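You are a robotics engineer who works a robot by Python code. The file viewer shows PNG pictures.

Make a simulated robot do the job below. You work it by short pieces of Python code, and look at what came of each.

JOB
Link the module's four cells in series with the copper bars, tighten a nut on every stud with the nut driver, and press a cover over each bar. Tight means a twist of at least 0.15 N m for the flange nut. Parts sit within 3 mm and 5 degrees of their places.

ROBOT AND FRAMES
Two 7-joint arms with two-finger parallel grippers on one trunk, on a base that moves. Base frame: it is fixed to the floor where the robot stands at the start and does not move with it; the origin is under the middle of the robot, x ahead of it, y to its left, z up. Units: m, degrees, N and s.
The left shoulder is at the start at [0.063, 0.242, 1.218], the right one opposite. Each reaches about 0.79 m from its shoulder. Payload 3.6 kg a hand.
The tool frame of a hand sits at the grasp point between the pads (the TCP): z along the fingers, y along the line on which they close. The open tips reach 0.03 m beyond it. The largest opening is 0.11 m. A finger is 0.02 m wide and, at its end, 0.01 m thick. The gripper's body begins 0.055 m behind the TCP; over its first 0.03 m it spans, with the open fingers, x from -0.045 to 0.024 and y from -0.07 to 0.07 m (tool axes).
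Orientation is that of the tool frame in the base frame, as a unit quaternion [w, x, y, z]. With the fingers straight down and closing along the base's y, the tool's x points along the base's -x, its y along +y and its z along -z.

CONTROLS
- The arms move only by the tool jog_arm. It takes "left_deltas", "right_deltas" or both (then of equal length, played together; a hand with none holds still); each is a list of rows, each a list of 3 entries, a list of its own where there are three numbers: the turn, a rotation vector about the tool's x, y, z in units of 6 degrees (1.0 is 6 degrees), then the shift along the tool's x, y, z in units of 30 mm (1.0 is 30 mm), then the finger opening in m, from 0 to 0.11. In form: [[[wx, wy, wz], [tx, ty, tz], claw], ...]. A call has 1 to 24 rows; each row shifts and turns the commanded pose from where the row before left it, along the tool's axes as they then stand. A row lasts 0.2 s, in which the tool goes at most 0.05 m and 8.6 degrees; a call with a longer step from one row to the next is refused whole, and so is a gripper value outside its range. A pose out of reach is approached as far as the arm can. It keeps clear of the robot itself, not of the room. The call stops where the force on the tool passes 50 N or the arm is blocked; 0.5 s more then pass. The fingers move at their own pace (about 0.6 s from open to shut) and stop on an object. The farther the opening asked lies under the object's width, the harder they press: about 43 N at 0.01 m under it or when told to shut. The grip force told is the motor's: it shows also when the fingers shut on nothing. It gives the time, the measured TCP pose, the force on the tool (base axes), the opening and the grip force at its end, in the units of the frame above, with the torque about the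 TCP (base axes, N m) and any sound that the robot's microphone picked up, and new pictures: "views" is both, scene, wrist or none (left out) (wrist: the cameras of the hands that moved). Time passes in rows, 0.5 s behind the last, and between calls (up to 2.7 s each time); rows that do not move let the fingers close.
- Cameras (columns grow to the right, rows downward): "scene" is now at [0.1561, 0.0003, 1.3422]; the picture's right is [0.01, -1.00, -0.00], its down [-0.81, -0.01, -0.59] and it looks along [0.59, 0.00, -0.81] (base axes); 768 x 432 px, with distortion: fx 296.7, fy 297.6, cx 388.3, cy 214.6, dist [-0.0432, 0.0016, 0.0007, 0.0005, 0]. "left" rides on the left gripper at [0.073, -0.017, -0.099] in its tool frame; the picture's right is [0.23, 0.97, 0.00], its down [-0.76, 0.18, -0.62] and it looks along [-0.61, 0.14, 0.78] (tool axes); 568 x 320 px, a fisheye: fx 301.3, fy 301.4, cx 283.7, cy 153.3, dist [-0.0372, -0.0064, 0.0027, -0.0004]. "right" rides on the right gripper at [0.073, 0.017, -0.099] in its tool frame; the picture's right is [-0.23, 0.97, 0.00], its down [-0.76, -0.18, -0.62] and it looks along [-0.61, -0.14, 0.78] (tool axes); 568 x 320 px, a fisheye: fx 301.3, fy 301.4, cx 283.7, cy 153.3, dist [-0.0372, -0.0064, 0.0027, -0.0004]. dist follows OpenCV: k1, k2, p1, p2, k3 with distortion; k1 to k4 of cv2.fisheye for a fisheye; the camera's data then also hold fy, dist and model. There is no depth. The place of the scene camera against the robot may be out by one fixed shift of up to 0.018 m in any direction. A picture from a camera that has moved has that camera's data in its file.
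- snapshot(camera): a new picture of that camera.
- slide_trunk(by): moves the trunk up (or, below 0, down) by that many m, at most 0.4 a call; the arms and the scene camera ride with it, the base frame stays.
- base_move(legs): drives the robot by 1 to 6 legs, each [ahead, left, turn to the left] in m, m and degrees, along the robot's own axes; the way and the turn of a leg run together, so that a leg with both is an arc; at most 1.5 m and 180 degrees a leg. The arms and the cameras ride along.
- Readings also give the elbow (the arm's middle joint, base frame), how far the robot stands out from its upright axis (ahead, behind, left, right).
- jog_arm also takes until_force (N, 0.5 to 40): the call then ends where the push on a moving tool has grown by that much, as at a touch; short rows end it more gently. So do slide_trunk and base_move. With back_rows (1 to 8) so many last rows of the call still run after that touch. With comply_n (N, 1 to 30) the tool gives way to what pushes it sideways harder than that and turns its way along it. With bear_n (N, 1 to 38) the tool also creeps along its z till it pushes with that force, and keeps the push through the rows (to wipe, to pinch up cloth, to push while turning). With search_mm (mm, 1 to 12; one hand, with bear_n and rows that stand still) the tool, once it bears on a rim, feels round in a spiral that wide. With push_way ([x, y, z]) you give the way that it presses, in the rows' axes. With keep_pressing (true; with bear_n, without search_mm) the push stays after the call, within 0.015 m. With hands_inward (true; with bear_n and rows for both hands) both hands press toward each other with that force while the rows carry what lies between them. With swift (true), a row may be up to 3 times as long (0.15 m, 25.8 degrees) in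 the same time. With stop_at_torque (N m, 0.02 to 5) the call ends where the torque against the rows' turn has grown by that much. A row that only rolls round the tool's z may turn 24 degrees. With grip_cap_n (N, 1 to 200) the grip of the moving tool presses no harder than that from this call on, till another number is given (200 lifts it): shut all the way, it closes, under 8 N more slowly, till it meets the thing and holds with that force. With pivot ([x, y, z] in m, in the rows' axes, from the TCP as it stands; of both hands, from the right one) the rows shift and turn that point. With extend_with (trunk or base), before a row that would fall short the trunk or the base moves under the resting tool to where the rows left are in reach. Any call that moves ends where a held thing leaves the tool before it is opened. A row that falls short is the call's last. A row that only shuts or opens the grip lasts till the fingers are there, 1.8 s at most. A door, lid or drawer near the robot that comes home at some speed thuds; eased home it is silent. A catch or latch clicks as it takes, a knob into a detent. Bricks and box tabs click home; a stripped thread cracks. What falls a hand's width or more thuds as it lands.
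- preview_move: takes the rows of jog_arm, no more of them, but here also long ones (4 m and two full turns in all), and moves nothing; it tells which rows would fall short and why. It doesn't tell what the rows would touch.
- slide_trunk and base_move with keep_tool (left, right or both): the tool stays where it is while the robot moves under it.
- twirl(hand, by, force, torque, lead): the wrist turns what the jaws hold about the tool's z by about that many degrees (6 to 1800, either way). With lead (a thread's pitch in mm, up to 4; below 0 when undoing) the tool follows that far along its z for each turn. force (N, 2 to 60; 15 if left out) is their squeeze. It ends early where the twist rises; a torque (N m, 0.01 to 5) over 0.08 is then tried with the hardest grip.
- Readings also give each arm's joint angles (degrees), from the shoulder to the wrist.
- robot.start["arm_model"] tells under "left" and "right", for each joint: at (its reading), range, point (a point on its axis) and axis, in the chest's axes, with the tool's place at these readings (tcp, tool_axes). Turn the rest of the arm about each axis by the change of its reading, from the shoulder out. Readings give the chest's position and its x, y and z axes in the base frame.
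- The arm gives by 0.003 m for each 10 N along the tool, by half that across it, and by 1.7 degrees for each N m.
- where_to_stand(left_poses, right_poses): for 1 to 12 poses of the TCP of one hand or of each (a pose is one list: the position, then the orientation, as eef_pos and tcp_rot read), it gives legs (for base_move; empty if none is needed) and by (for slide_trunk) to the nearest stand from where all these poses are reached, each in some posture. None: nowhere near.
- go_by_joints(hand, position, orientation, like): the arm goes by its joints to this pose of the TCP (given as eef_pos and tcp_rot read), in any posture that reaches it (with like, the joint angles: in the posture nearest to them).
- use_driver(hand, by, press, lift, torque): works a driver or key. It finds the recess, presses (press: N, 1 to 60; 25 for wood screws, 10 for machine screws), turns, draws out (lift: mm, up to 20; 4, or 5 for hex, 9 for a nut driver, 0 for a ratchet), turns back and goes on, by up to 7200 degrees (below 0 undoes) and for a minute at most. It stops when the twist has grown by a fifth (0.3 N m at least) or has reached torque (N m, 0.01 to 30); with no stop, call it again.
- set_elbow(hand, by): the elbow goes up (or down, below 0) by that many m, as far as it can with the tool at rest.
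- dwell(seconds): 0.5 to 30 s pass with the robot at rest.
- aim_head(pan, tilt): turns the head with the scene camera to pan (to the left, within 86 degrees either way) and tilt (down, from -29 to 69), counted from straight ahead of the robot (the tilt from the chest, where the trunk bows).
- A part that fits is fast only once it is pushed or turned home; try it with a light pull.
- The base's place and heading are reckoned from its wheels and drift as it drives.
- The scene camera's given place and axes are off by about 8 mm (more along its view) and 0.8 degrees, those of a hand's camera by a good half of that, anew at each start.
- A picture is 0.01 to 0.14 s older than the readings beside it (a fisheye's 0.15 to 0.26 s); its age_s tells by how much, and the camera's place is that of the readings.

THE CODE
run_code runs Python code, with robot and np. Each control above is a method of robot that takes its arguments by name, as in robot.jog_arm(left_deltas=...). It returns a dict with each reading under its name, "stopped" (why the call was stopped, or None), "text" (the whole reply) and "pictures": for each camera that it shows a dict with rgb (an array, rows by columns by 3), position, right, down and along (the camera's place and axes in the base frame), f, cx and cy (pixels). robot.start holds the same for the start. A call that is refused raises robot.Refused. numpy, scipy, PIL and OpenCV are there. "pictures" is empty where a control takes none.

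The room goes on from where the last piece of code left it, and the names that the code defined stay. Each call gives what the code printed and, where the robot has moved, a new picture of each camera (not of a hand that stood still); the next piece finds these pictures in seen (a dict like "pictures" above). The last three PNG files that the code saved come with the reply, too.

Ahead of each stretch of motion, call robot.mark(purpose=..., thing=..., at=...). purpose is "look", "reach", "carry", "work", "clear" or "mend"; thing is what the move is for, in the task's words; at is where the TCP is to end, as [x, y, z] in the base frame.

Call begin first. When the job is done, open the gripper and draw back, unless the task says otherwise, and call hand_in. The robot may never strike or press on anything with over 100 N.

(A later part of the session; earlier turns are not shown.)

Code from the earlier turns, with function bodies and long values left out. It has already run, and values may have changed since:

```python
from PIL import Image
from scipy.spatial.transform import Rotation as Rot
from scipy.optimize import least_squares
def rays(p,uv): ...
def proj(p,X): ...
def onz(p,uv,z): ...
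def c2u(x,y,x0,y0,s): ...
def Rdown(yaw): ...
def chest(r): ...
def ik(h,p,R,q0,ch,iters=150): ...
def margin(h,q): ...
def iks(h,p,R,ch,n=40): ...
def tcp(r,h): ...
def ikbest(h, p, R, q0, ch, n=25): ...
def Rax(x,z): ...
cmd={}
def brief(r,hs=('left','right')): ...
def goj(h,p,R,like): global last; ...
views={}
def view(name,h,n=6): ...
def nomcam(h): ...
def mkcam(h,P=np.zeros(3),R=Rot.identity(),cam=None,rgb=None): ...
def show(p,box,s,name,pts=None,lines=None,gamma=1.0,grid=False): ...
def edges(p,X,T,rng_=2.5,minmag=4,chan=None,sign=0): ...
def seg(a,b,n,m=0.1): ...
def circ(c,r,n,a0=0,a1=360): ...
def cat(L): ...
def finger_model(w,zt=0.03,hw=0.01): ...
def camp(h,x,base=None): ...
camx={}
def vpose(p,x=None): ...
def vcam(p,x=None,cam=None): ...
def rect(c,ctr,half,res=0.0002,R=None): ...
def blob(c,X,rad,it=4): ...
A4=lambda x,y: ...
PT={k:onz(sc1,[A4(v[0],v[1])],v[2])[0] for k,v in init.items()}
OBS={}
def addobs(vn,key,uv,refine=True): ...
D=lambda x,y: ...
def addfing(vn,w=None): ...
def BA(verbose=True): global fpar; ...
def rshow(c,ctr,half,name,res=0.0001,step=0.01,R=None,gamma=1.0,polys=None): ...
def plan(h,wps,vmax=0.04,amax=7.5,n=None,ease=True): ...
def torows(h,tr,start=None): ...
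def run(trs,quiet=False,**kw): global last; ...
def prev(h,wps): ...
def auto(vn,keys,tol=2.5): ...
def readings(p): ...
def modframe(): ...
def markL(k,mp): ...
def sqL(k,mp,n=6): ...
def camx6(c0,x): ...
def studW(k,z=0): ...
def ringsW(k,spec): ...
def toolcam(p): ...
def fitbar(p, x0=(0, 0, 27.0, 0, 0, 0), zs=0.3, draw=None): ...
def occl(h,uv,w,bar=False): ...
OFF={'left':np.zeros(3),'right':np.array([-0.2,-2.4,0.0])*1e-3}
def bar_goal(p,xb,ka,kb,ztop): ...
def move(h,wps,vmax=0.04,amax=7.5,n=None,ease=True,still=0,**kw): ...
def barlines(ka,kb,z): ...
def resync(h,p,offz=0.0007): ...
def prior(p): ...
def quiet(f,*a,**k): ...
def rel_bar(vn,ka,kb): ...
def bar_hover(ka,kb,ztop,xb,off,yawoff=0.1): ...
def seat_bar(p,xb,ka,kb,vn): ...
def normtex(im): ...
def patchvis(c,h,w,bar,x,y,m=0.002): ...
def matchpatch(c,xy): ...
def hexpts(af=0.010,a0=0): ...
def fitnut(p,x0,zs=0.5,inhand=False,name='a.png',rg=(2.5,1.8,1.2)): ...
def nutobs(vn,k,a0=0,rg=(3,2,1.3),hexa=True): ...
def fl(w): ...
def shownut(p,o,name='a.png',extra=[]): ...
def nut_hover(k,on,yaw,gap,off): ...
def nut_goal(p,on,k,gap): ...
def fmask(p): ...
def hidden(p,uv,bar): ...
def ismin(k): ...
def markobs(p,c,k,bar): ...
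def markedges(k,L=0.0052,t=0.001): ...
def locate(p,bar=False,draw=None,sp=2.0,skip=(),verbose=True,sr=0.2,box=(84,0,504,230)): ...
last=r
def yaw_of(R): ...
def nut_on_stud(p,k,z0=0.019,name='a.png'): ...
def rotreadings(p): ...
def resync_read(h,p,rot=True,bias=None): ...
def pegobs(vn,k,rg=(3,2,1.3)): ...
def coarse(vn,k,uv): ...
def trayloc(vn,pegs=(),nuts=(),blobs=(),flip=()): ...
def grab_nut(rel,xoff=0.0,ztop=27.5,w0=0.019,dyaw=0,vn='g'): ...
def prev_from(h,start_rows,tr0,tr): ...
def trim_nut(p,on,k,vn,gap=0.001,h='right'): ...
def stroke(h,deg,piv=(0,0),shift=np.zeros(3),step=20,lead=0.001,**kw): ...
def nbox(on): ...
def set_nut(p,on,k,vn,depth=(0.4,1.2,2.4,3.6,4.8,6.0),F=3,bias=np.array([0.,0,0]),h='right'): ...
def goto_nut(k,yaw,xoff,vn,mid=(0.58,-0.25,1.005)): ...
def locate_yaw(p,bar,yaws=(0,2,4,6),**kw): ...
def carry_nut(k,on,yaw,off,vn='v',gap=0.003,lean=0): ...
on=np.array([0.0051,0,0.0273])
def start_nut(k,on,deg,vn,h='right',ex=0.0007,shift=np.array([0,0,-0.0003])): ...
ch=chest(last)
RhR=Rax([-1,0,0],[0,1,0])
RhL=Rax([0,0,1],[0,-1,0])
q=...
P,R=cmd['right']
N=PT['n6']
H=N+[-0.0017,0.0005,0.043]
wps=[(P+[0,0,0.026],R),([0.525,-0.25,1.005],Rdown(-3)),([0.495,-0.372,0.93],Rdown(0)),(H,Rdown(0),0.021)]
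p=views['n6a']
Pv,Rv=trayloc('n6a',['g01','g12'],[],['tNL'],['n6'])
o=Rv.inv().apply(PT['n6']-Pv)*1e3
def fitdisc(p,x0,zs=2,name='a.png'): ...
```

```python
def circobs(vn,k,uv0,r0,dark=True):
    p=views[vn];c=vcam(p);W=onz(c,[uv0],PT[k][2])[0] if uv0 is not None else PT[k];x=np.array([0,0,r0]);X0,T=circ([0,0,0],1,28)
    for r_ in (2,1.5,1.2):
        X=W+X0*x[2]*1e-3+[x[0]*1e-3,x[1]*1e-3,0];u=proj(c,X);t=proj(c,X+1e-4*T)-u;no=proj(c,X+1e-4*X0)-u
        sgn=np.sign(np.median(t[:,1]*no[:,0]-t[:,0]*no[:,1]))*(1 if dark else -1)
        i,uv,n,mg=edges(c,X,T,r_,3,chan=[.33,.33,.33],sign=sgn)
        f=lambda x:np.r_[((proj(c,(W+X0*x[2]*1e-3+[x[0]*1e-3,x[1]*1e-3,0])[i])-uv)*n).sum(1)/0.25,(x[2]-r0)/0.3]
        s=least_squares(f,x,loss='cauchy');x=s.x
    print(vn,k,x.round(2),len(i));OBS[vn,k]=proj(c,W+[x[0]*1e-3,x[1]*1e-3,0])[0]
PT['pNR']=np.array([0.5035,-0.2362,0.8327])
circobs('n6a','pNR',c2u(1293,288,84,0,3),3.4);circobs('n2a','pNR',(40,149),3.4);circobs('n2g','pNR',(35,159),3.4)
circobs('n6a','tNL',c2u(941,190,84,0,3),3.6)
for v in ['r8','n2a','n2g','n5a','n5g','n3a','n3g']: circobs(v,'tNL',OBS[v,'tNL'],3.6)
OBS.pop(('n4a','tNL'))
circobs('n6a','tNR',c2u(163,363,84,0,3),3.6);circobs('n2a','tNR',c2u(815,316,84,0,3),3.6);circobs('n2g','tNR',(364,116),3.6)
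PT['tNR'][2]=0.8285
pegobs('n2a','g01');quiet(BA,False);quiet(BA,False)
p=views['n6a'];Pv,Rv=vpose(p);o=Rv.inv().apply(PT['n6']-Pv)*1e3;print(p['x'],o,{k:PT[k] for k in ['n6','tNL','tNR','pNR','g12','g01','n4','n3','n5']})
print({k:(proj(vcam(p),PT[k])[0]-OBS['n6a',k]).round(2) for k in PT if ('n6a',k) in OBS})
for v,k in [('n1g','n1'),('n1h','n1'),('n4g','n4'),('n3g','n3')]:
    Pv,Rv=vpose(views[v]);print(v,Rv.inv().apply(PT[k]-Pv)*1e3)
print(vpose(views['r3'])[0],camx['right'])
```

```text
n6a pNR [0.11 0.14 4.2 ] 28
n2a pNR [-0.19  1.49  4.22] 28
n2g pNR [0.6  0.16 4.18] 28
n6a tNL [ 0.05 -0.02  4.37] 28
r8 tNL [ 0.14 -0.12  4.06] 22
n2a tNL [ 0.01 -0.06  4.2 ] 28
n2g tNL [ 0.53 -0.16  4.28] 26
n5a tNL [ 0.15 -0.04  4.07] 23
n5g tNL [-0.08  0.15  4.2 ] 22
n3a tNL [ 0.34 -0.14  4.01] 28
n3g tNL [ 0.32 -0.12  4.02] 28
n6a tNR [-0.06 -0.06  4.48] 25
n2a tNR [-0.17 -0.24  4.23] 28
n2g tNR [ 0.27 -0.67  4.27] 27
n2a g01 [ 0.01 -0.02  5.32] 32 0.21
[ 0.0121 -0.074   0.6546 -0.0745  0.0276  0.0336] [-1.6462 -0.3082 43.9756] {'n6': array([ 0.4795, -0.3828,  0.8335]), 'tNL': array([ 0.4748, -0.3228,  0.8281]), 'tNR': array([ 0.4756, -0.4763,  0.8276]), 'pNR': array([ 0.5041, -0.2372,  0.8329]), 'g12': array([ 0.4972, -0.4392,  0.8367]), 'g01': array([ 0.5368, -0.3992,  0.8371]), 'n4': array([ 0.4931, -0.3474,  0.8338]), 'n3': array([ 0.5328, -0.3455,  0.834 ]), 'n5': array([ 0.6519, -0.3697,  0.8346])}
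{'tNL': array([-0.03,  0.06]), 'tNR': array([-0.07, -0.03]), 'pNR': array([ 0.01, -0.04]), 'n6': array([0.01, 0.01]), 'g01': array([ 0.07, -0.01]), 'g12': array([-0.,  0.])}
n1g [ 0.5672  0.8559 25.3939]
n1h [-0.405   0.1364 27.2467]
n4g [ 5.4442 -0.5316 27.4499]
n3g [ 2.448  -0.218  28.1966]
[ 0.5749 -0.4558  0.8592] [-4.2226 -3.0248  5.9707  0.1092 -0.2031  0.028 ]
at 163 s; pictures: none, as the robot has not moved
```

```python
P,R=cmd['right'];G=P+R.apply([0,-0.0003,0.0148]);w0=0.020
t=plan('right',[(G,R,w0)],n=3)
r=run({'right':t+[(G,R,w0),(G,R,0.006),(G,R,0.006)]})
p=view('n6g','right',5);p['x']=views['n6a']['x'].copy()
circobs('n6g','tNL',None,4.2);circobs('n6g','tNR',None,4.2);circobs('n6g','pNR',None,4.2)
Pv,Rv=trayloc('n6g',['g01','g12']);o6=Rv.inv().apply(PT['n6']-Pv)*1e3;print(o6)
x6=fitdisc(p,[o6[0],0,o6[2]],0.3)
```

```text
t 164.4 stopped None
right [ 0.4774 -0.3839  0.8624] | meas-cmd [-0.5 -1.2  0.4] mm [-0.1  0.6  0.1] deg F [-0.2, 0.7, -0.4] M [0.0, 0.01, -0.02] w 0.012 gf 22.5 q [88.5, 68.7, -122.7, 136.3, 79.0, -78.1, 97.6]
   left_mean force : [-0.08, -0.06, -0.22]
   right_mean force : [0.12, 0.04, 0.12]
   right joints allow a turn about the tool's z of : [70.0, -270.0]
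n6g tNL [0.34 0.42 4.45] 28
n6g tNR [ 0.55 -0.36  4.52] 22
n6g pNR [0.24 0.68 4.26] 28
n6g [-0.05 -0.25  0.05 -0.03  0.05 -0.02] sd [0.12 0.15 0.13 0.09 0.16 0.06] ['tNL', 'tNR', 'pNR', 'g01', 'g12'] res [-0.1 -0.  -0.1 -0.   0.   0.1  0.4 -0.1 -0.   0.1]
[-1.7104  0.1307 28.5656]
disc [-1.97  0.76 28.59  2.5 ] 18
at 164 s; pictures: scene, right, a.png
```

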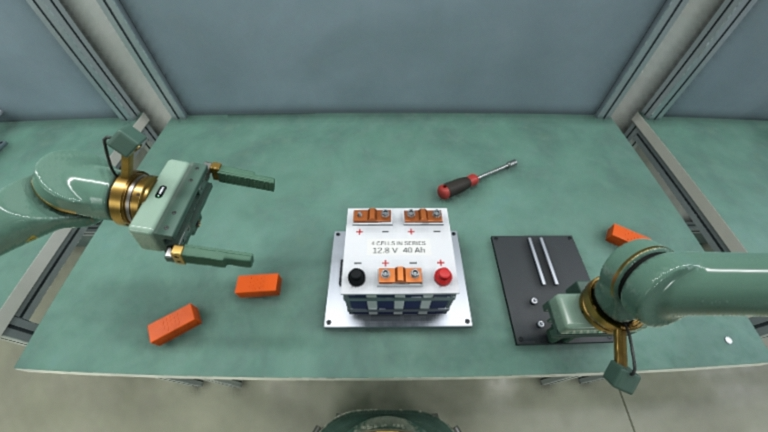

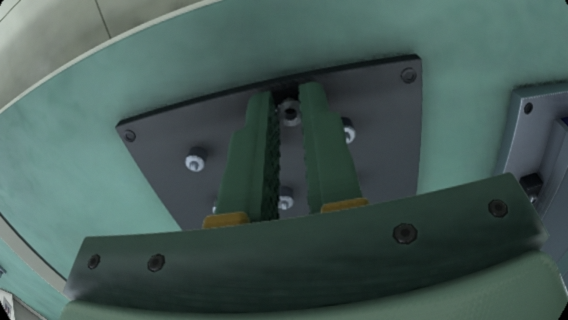

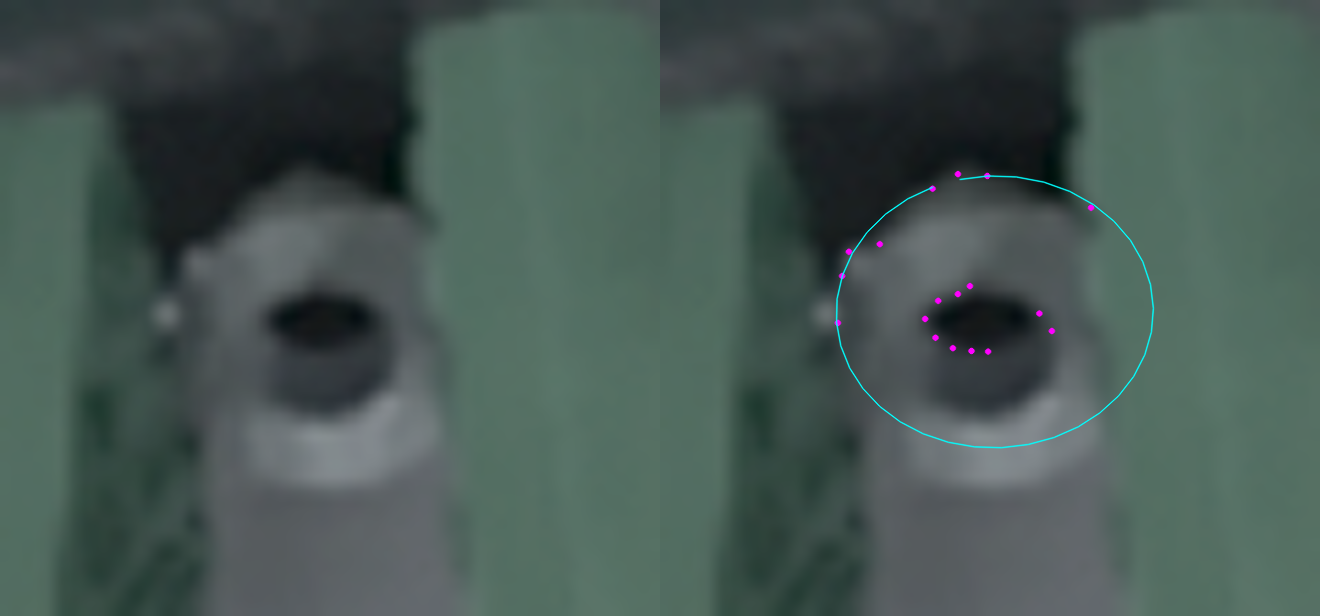

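```python
P,R=cmd['right']
Rx=lambda a:Rot.from_euler('x',a,degrees=True)
HR=np.array([0.58,-0.13,1.07]);HLp=np.array([0.5827,-0.056,1.07])
wr=[(P+[0,0,0.025],R),([0.50,-0.375,0.95],Rx(12)*Rdown(0)),([0.555,-0.27,1.045],Rx(55)*Rdown(0)),(HR,RhR)]
tr=plan('right',wr,amax=7.5);tl=plan('left',[(HLp,RhL,0.019)],n=len(tr))
print(len(tr),robot.preview_move(right_deltas=torows('right',tr),left_deltas=torows('left',tl))['text'])
```

```text
15 every row is in reach
at 164 s; pictures: scene
```

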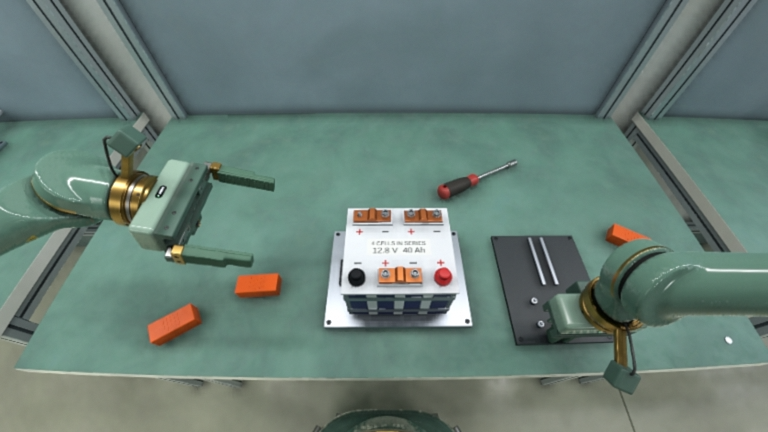

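```python
robot.mark(purpose="carry",thing="flange nut",at=list(HR))
r=run({'right':tr+[tr[-1]]*2,'left':tl+[tl[-1]]*2})
pr=view('h1r','right');pl=view('h1l','left');ps=view('h1s','scene')
show(pl,(214,30,354,150),8,'a.png',gamma=0.7);show(pr,(214,30,354,150),8,'b.png',gamma=0.7);
```

```text
t 168.4 stopped None
right [ 0.5806 -0.131   1.0698] | meas-cmd [ 0.6 -1.  -0.2] mm [-0.2  0.3  0. ] deg F [-0.4, 0.3, 0.3] M [-0.02, 0.01, -0.03] w 0.012 gf 22.8 q [55.0, 50.7, -69.4, 119.7, 156.8, -30.3, 10.6]
left [ 0.5835 -0.0558  1.0692] | meas-cmd [ 0.8  0.2 -0.8] mm [ 0.1  0.2 -0.1] deg F [-0.4, -0.6, 0.9] M [0.02, 0.01, -0.01] w 0.0194 gf 0.1 q [44.4, 50.2, -55.8, 119.2, -51.1, 38.4, -88.4]
   left_mean force : [0.01, 0.12, -0.03]
   right_mean force : [0.31, 0.09, -0.04]
   left joints allow a turn about the tool's z of : [90.0, -350.0]
   right joints allow a turn about the tool's z of : [160.0, -240.0]
at 168 s; pictures: scene, right, left, a.png, b.png
```

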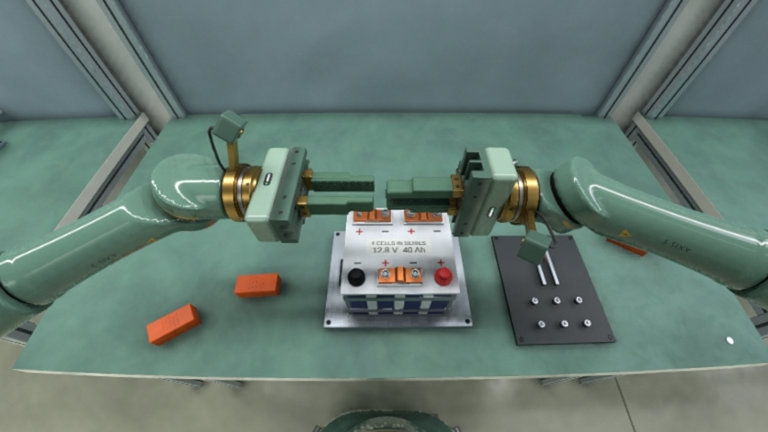

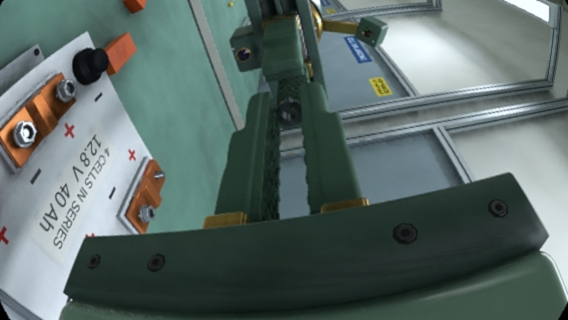

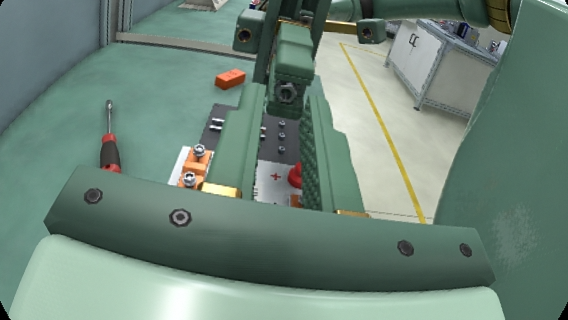

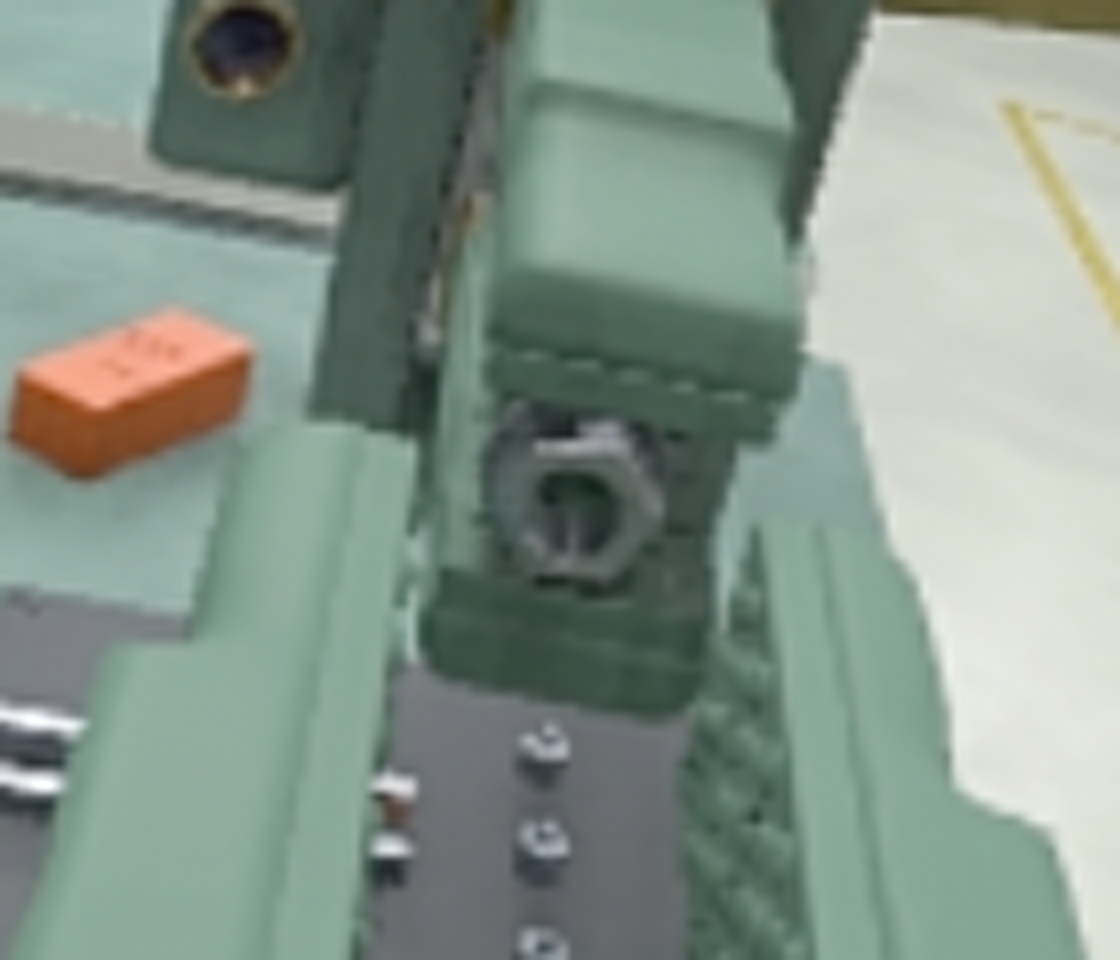

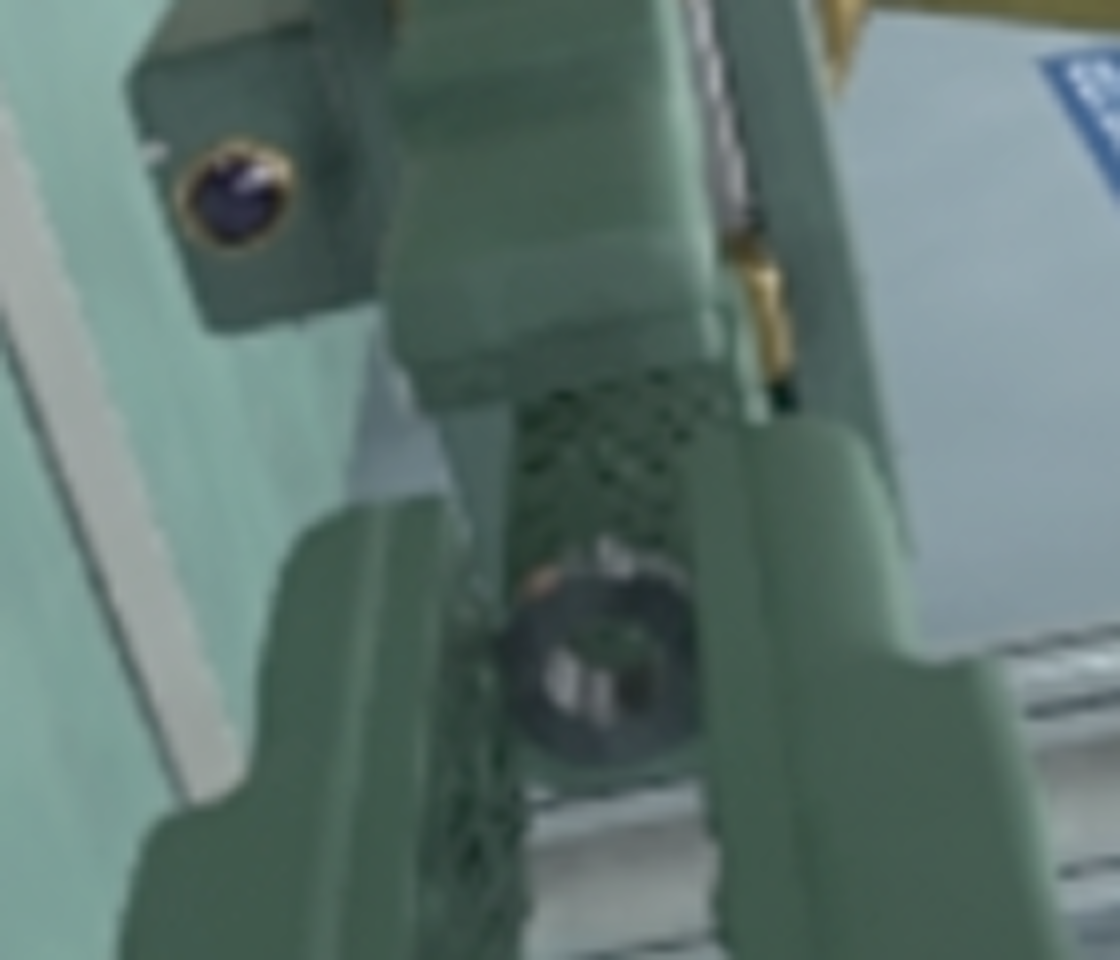

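```python
pl=views['h1l'];pr=views['h1r']
xl=fitnut(pl,(0,0,40.4,30),zs=0.3,rg=(3,2.5,1.8,1.2))
# relative pose of the hands from fingertip corners seen across
U=lambda x,y:np.array(c2u(x,y,214,30,8))
Pr,Rr=pr['cmd'];Pl_,Rl_=pl['cmd']
wR=0.012+0.0009;wL=0.0194+0.0009
RT=[[-.0096,s*wR/2,.03] for s in(1,-1)]+[[.0096,s*wR/2,.03] for s in(1,-1)]
print('right tips in left view',(proj(mkcam('left',Pl_,Rl_),Pr+Rr.apply(RT))-[214,30]+.5)*8-.5)
LT=[[sx*.0096,s*wL/2,.03] for sx in(-1,1) for s in(1,-1)]
print('left tips in right view',(proj(mkcam('right',Pr,Rr),Pl_+Rl_.apply(LT))-[214,30]+.5)*8-.5)
cl=mkcam('left',Pl_,Rl_,rgb=pl['rgb']);cr=mkcam('right',Pr,Rr,rgb=pr['rgb'])
show(cl,(254,60,324,130),14,'b.png',proj(cl,Pr+Rr.apply(RT)),gamma=0.6)
show(cr,(254,60,324,130),14,'c.png',proj(cr,Pl_+Rl_.apply(LT)),gamma=0.6);
```

```text
nut [ 2.05 -0.33 40.42 17.81  4.03] n 31 rms 0.78
right tips in left view [[475.9676 406.0339]
 [436.9412 573.9008]
 [760.6091 466.5575]
 [711.3275 629.7856]]
left tips in right view [[419.9629 428.0952]
 [498.2804 694.099 ]
 [720.8286 365.1761]
 [780.9658 638.7395]]
at 168 s; pictures: a.png, b.png, c.png
```

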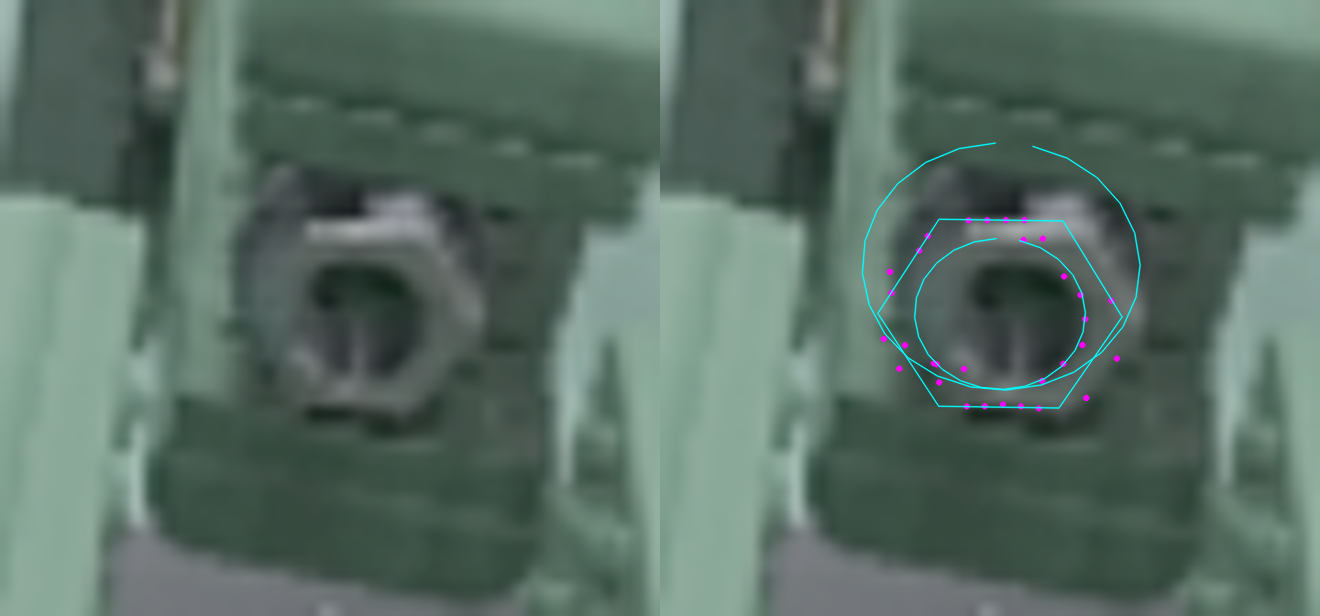

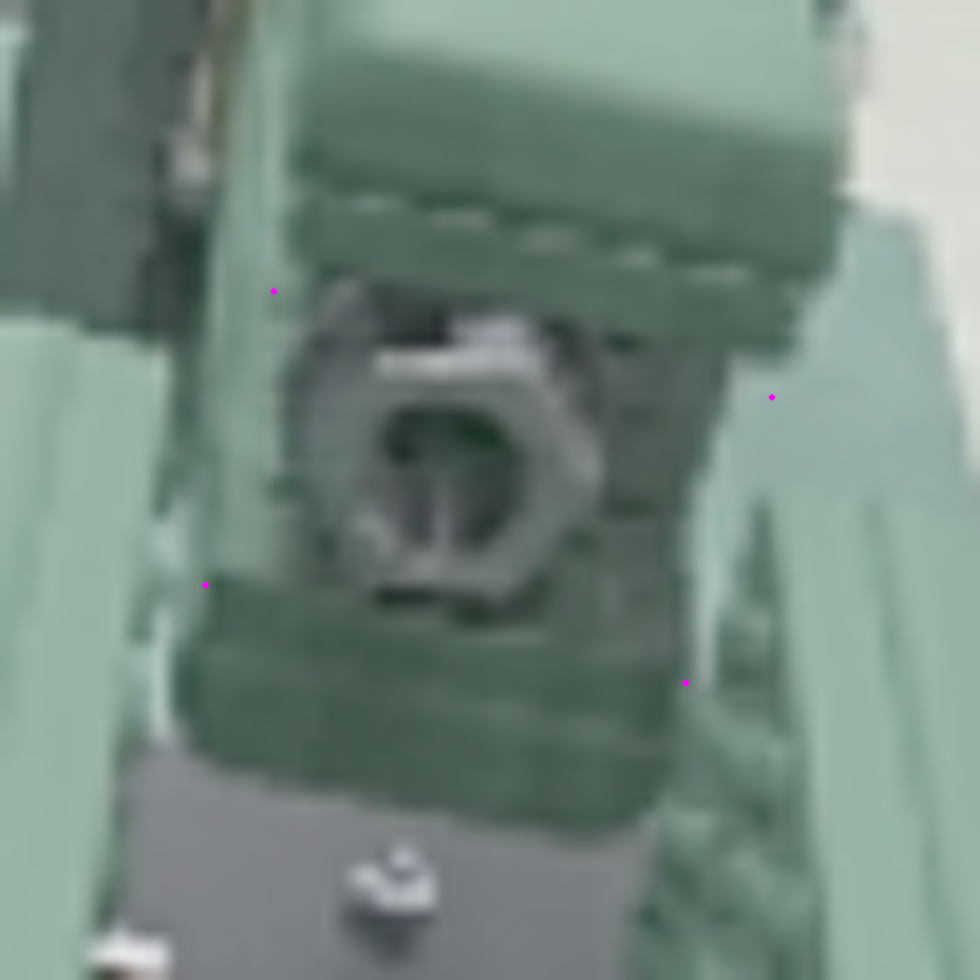

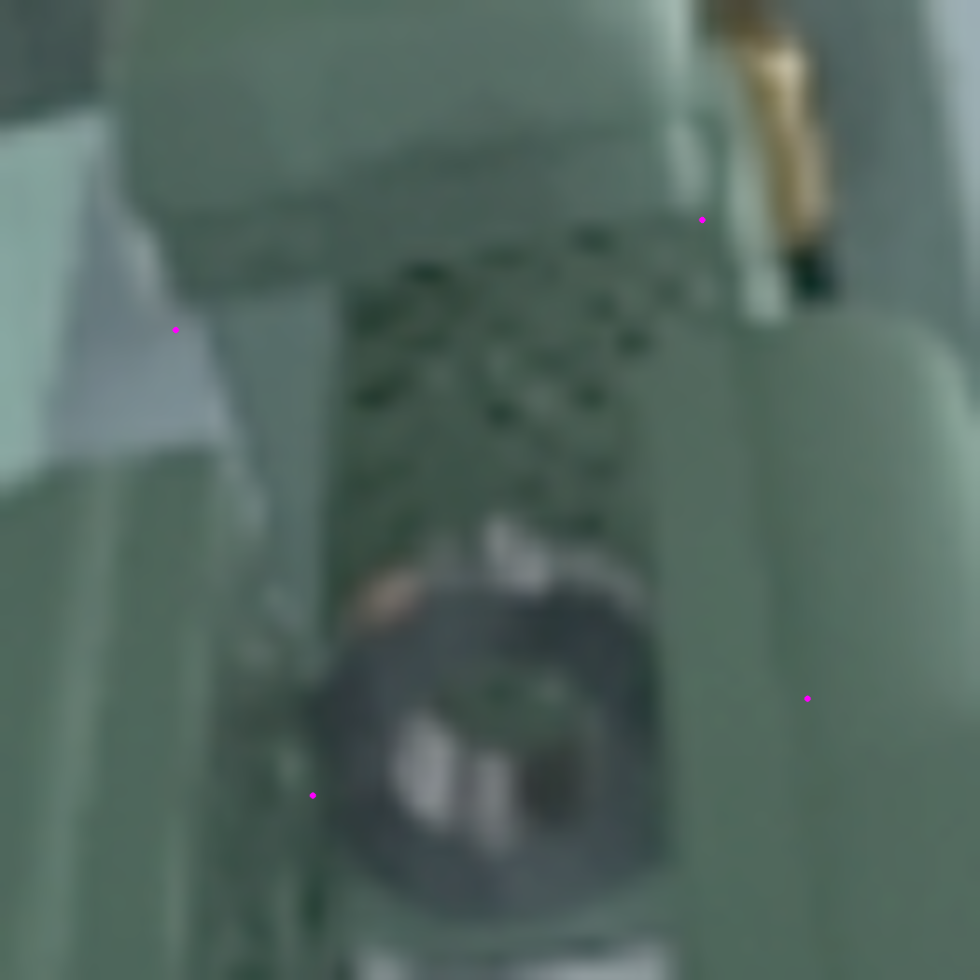

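```python
c=toolcam(pl);d=rays(c,[(286.0,93.25)])[0];o=c['position']+d*(0.0416-c['position'][2])/d[2];print(o*1e3)
xl=fitnut(pl,(o[0]*1e3,o[1]*1e3,41.6,18),zs=0.2,rg=(1.5,1.2,1.0))
```

```text
[ 1.7011  1.1304 41.6   ]
nut [ 1.6   0.91 41.59 23.77  3.1 ] n 39 rms 0.5
at 168 s; pictures: a.png
```

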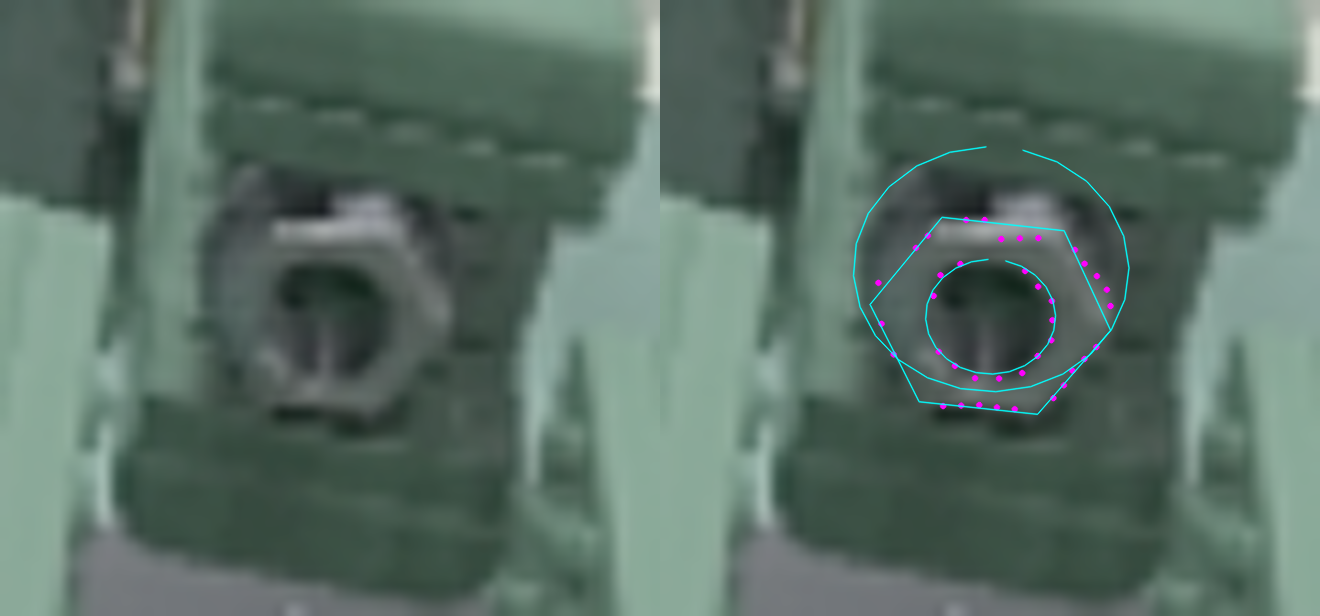

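```python
P,R=cmd['left'];R2=R*Rot.from_euler('z',19,degrees=True)
G=P+R.apply([0.0016,0.0010,0.0416])-R2.apply([-0.0006,0,0.0280])
robot.mark(purpose="reach",thing="flange nut",at=list(G))
G1=G-R.apply([0,0,0.005])
t=plan('left',[(G1,R2,0.018)],n=3)+[(G-R.apply([0,0,0.002]),R2,0.018),(G,R2,0.018),(G,R2,0.018)]
r=run({'left':t},until_force=3)
pl=view('h2l','left');pr=view('h2r','right')
xl=fitnut(pl,(-0.6,0,28.0,0),zs=0.3,rg=(2.2,1.5,1.0));show(pr,(254,60,324,130),14,'c.png',gamma=0.6);show(view('h2s','scene'),(350,165,420,220),16,'b.png',gamma=0.7);
```

```text
t 170.2 stopped None
left [ 0.5828 -0.07    1.0707] | meas-cmd [ 1.3 -0.4 -1.5] mm [0.1 0.4 0. ] deg F [-0.9, -1.1, 0.1] M [-0.06, -0.04, -0.03] w 0.0185 gf 0.1 q [43.3, 47.3, -54.3, 119.7, -57.4, 37.8, -101.4]
   left joints allow a turn about the tool's z of : [80.0, -360.0]
nut [-0.48  0.36 28.    1.57  3.02] n 38 rms 0.57
at 170 s; pictures: scene, left, a.png, c.png, b.png
```

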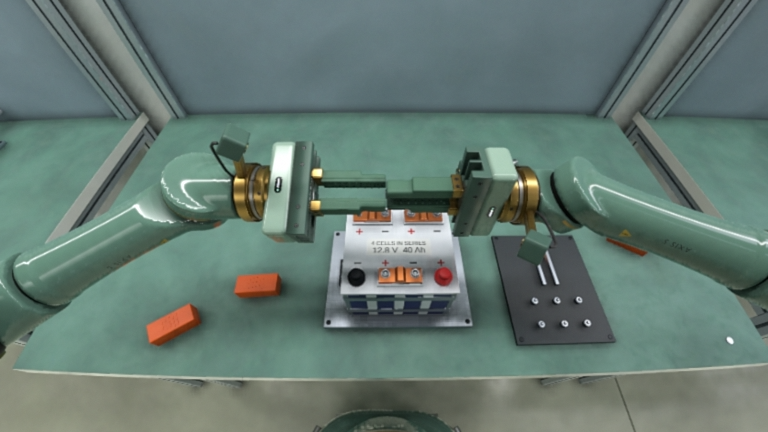

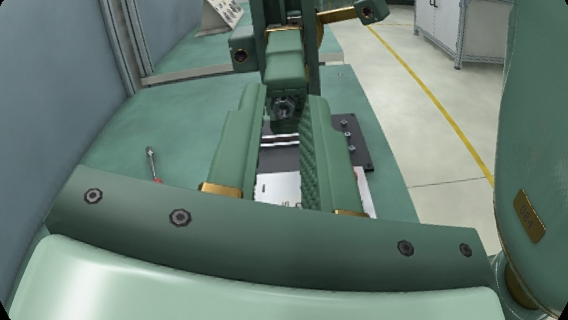

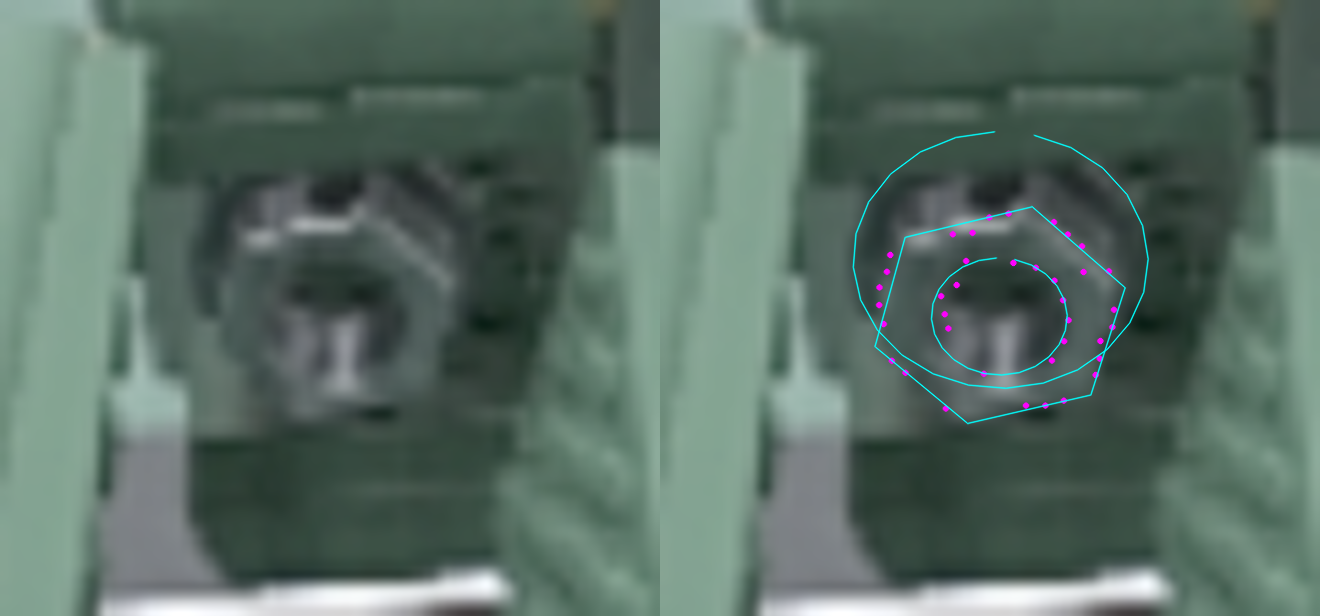

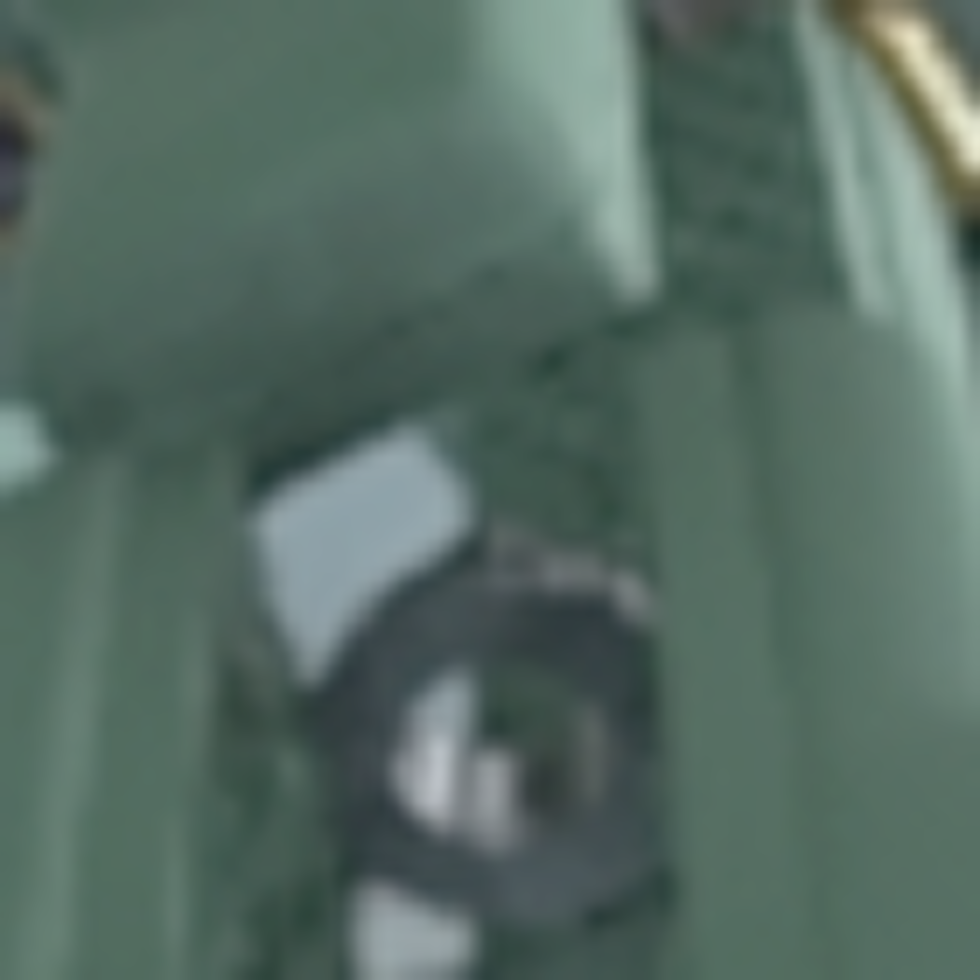

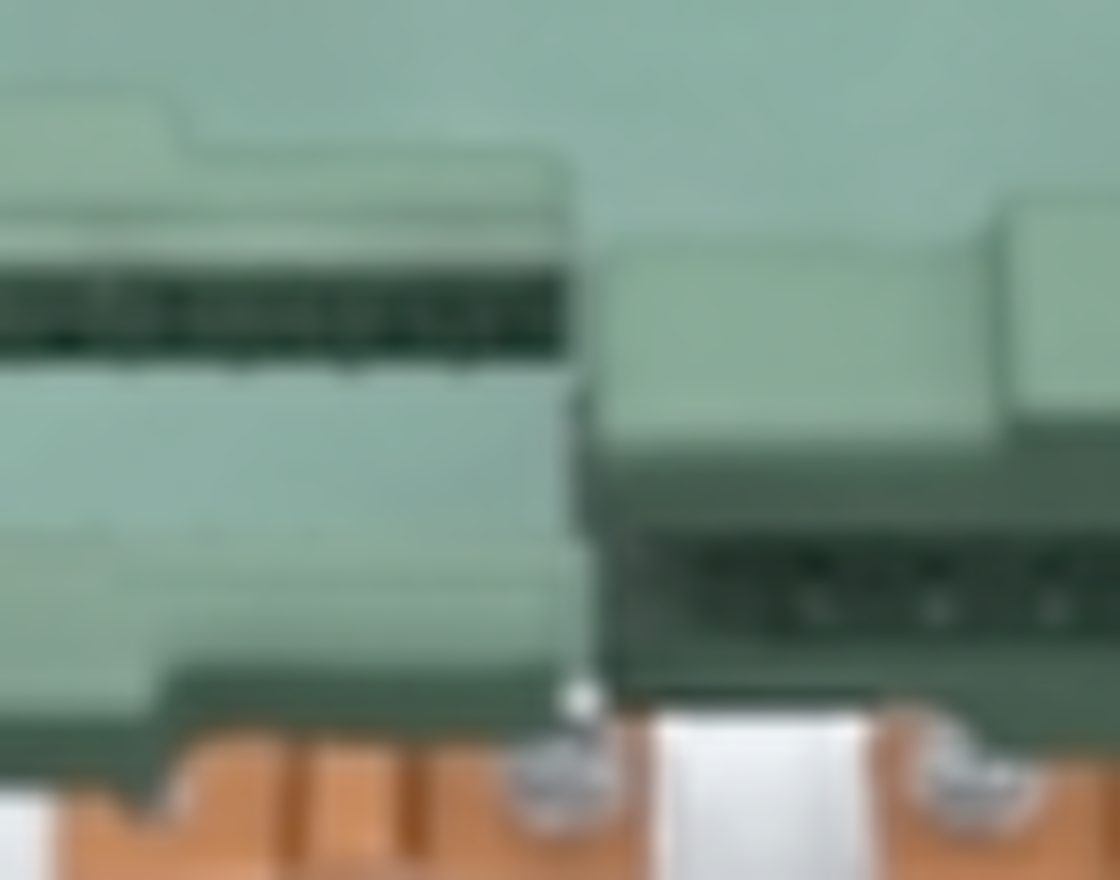

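```python
P,R=cmd['left'];G=P+R.apply([0,0.0002,0.0002])
r=run({'left':[(G,R,0.018),(G,R,0.003),(G,R,0.003)]});brief(r,['right'])
pl=view('h3l','left');shownut(pl,np.array([-0.0005,0,0.028]))
```

```text
t 171.2 stopped None
left [ 0.5824 -0.0692  1.071 ] | meas-cmd [ 1.1  0.6 -1.1] mm [ 0.2  0.4 -0. ] deg F [0.2, 0.8, 0.4] M [0.01, 0.01, -0.03] w 0.0034 gf 0.2 q [43.2, 47.4, -54.2, 119.8, -57.4, 37.9, -101.5]
   left_mean force : [-1.0, 1.24, 0.01]
   right_mean force : [0.69, -1.21, 0.84]
   left joints allow a turn about the tool's z of : [80.0, -360.0]
t 171.2 stopped None
right [ 0.5807 -0.1314  1.0698] | meas-cmd [ 0.7 -1.4 -0.2] mm [-0.2  0.3  0. ] deg F [1.5, -1.5, 0.3] M [0.01, 0.03, -0.02] w 0.012 gf 23.1 q [55.0, 50.7, -69.3, 119.7, 156.9, -30.4, 10.6]
   left_mean force : [-1.0, 1.24, 0.01]
   right_mean force : [0.69, -1.21, 0.84]
   left joints allow a turn about the tool's z of : [80.0, -360.0]
at 171 s; pictures: scene, left, a.png
```

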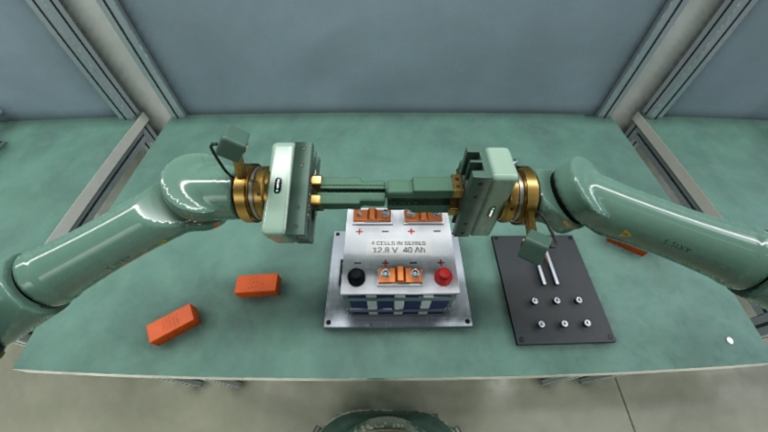

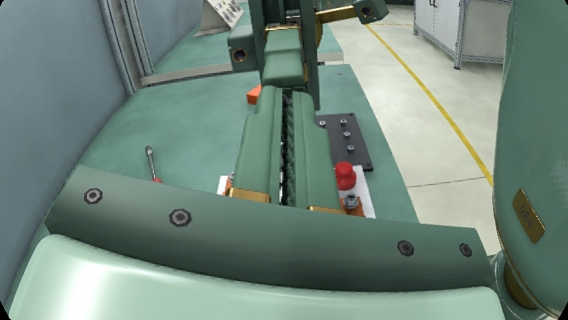

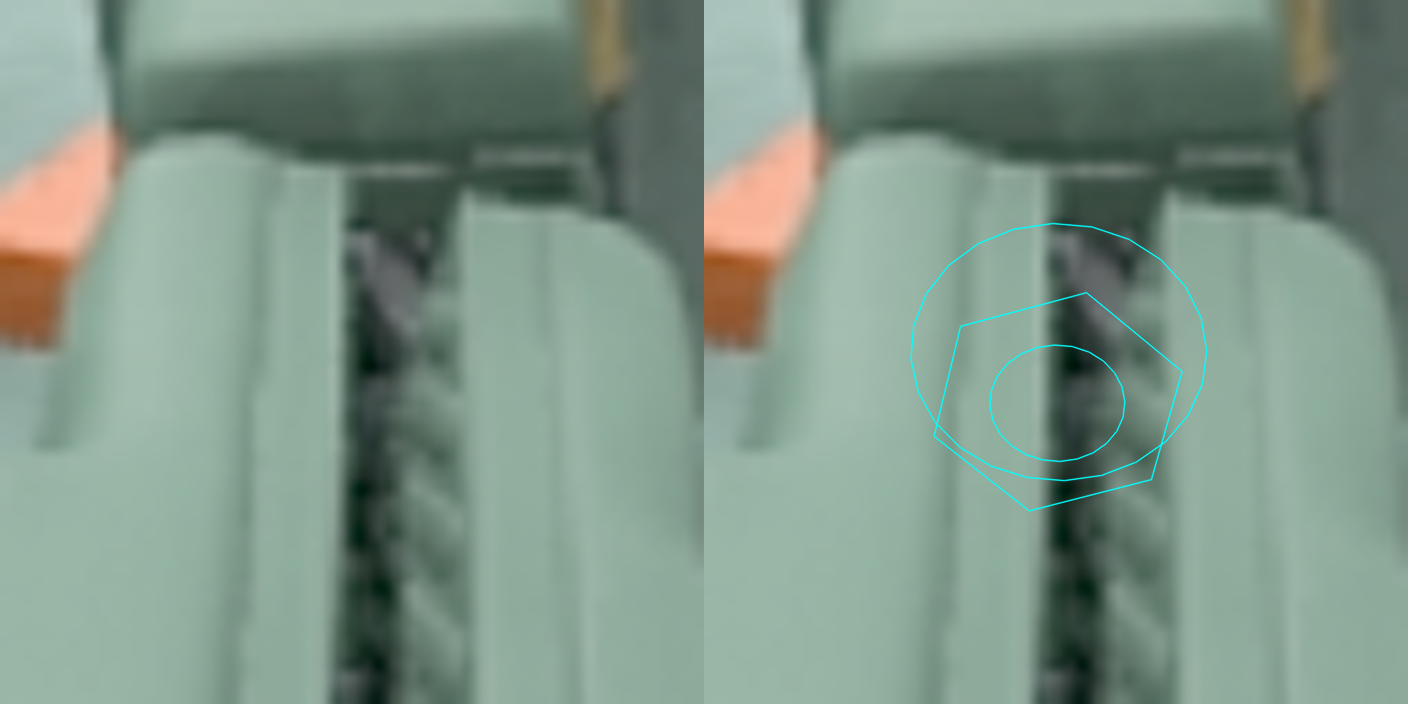

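```python
pr=view('h3r','right')
ims=[show(views[v],(264,85,314,135),12,None,gamma=0.55) for v in ['n6g','h1r','h2r','h3r']]
Image.fromarray(np.vstack([np.hstack(ims[:2]),np.hstack(ims[2:])])).save('a.png')
show(view('h3s','scene',10),(365,175,405,215),24,'b.png',gamma=0.7);show(views['h1s'],(365,175,405,215),24,'c.png',gamma=0.7);
```

```text
at 171 s; pictures: a.png, b.png, c.png
```

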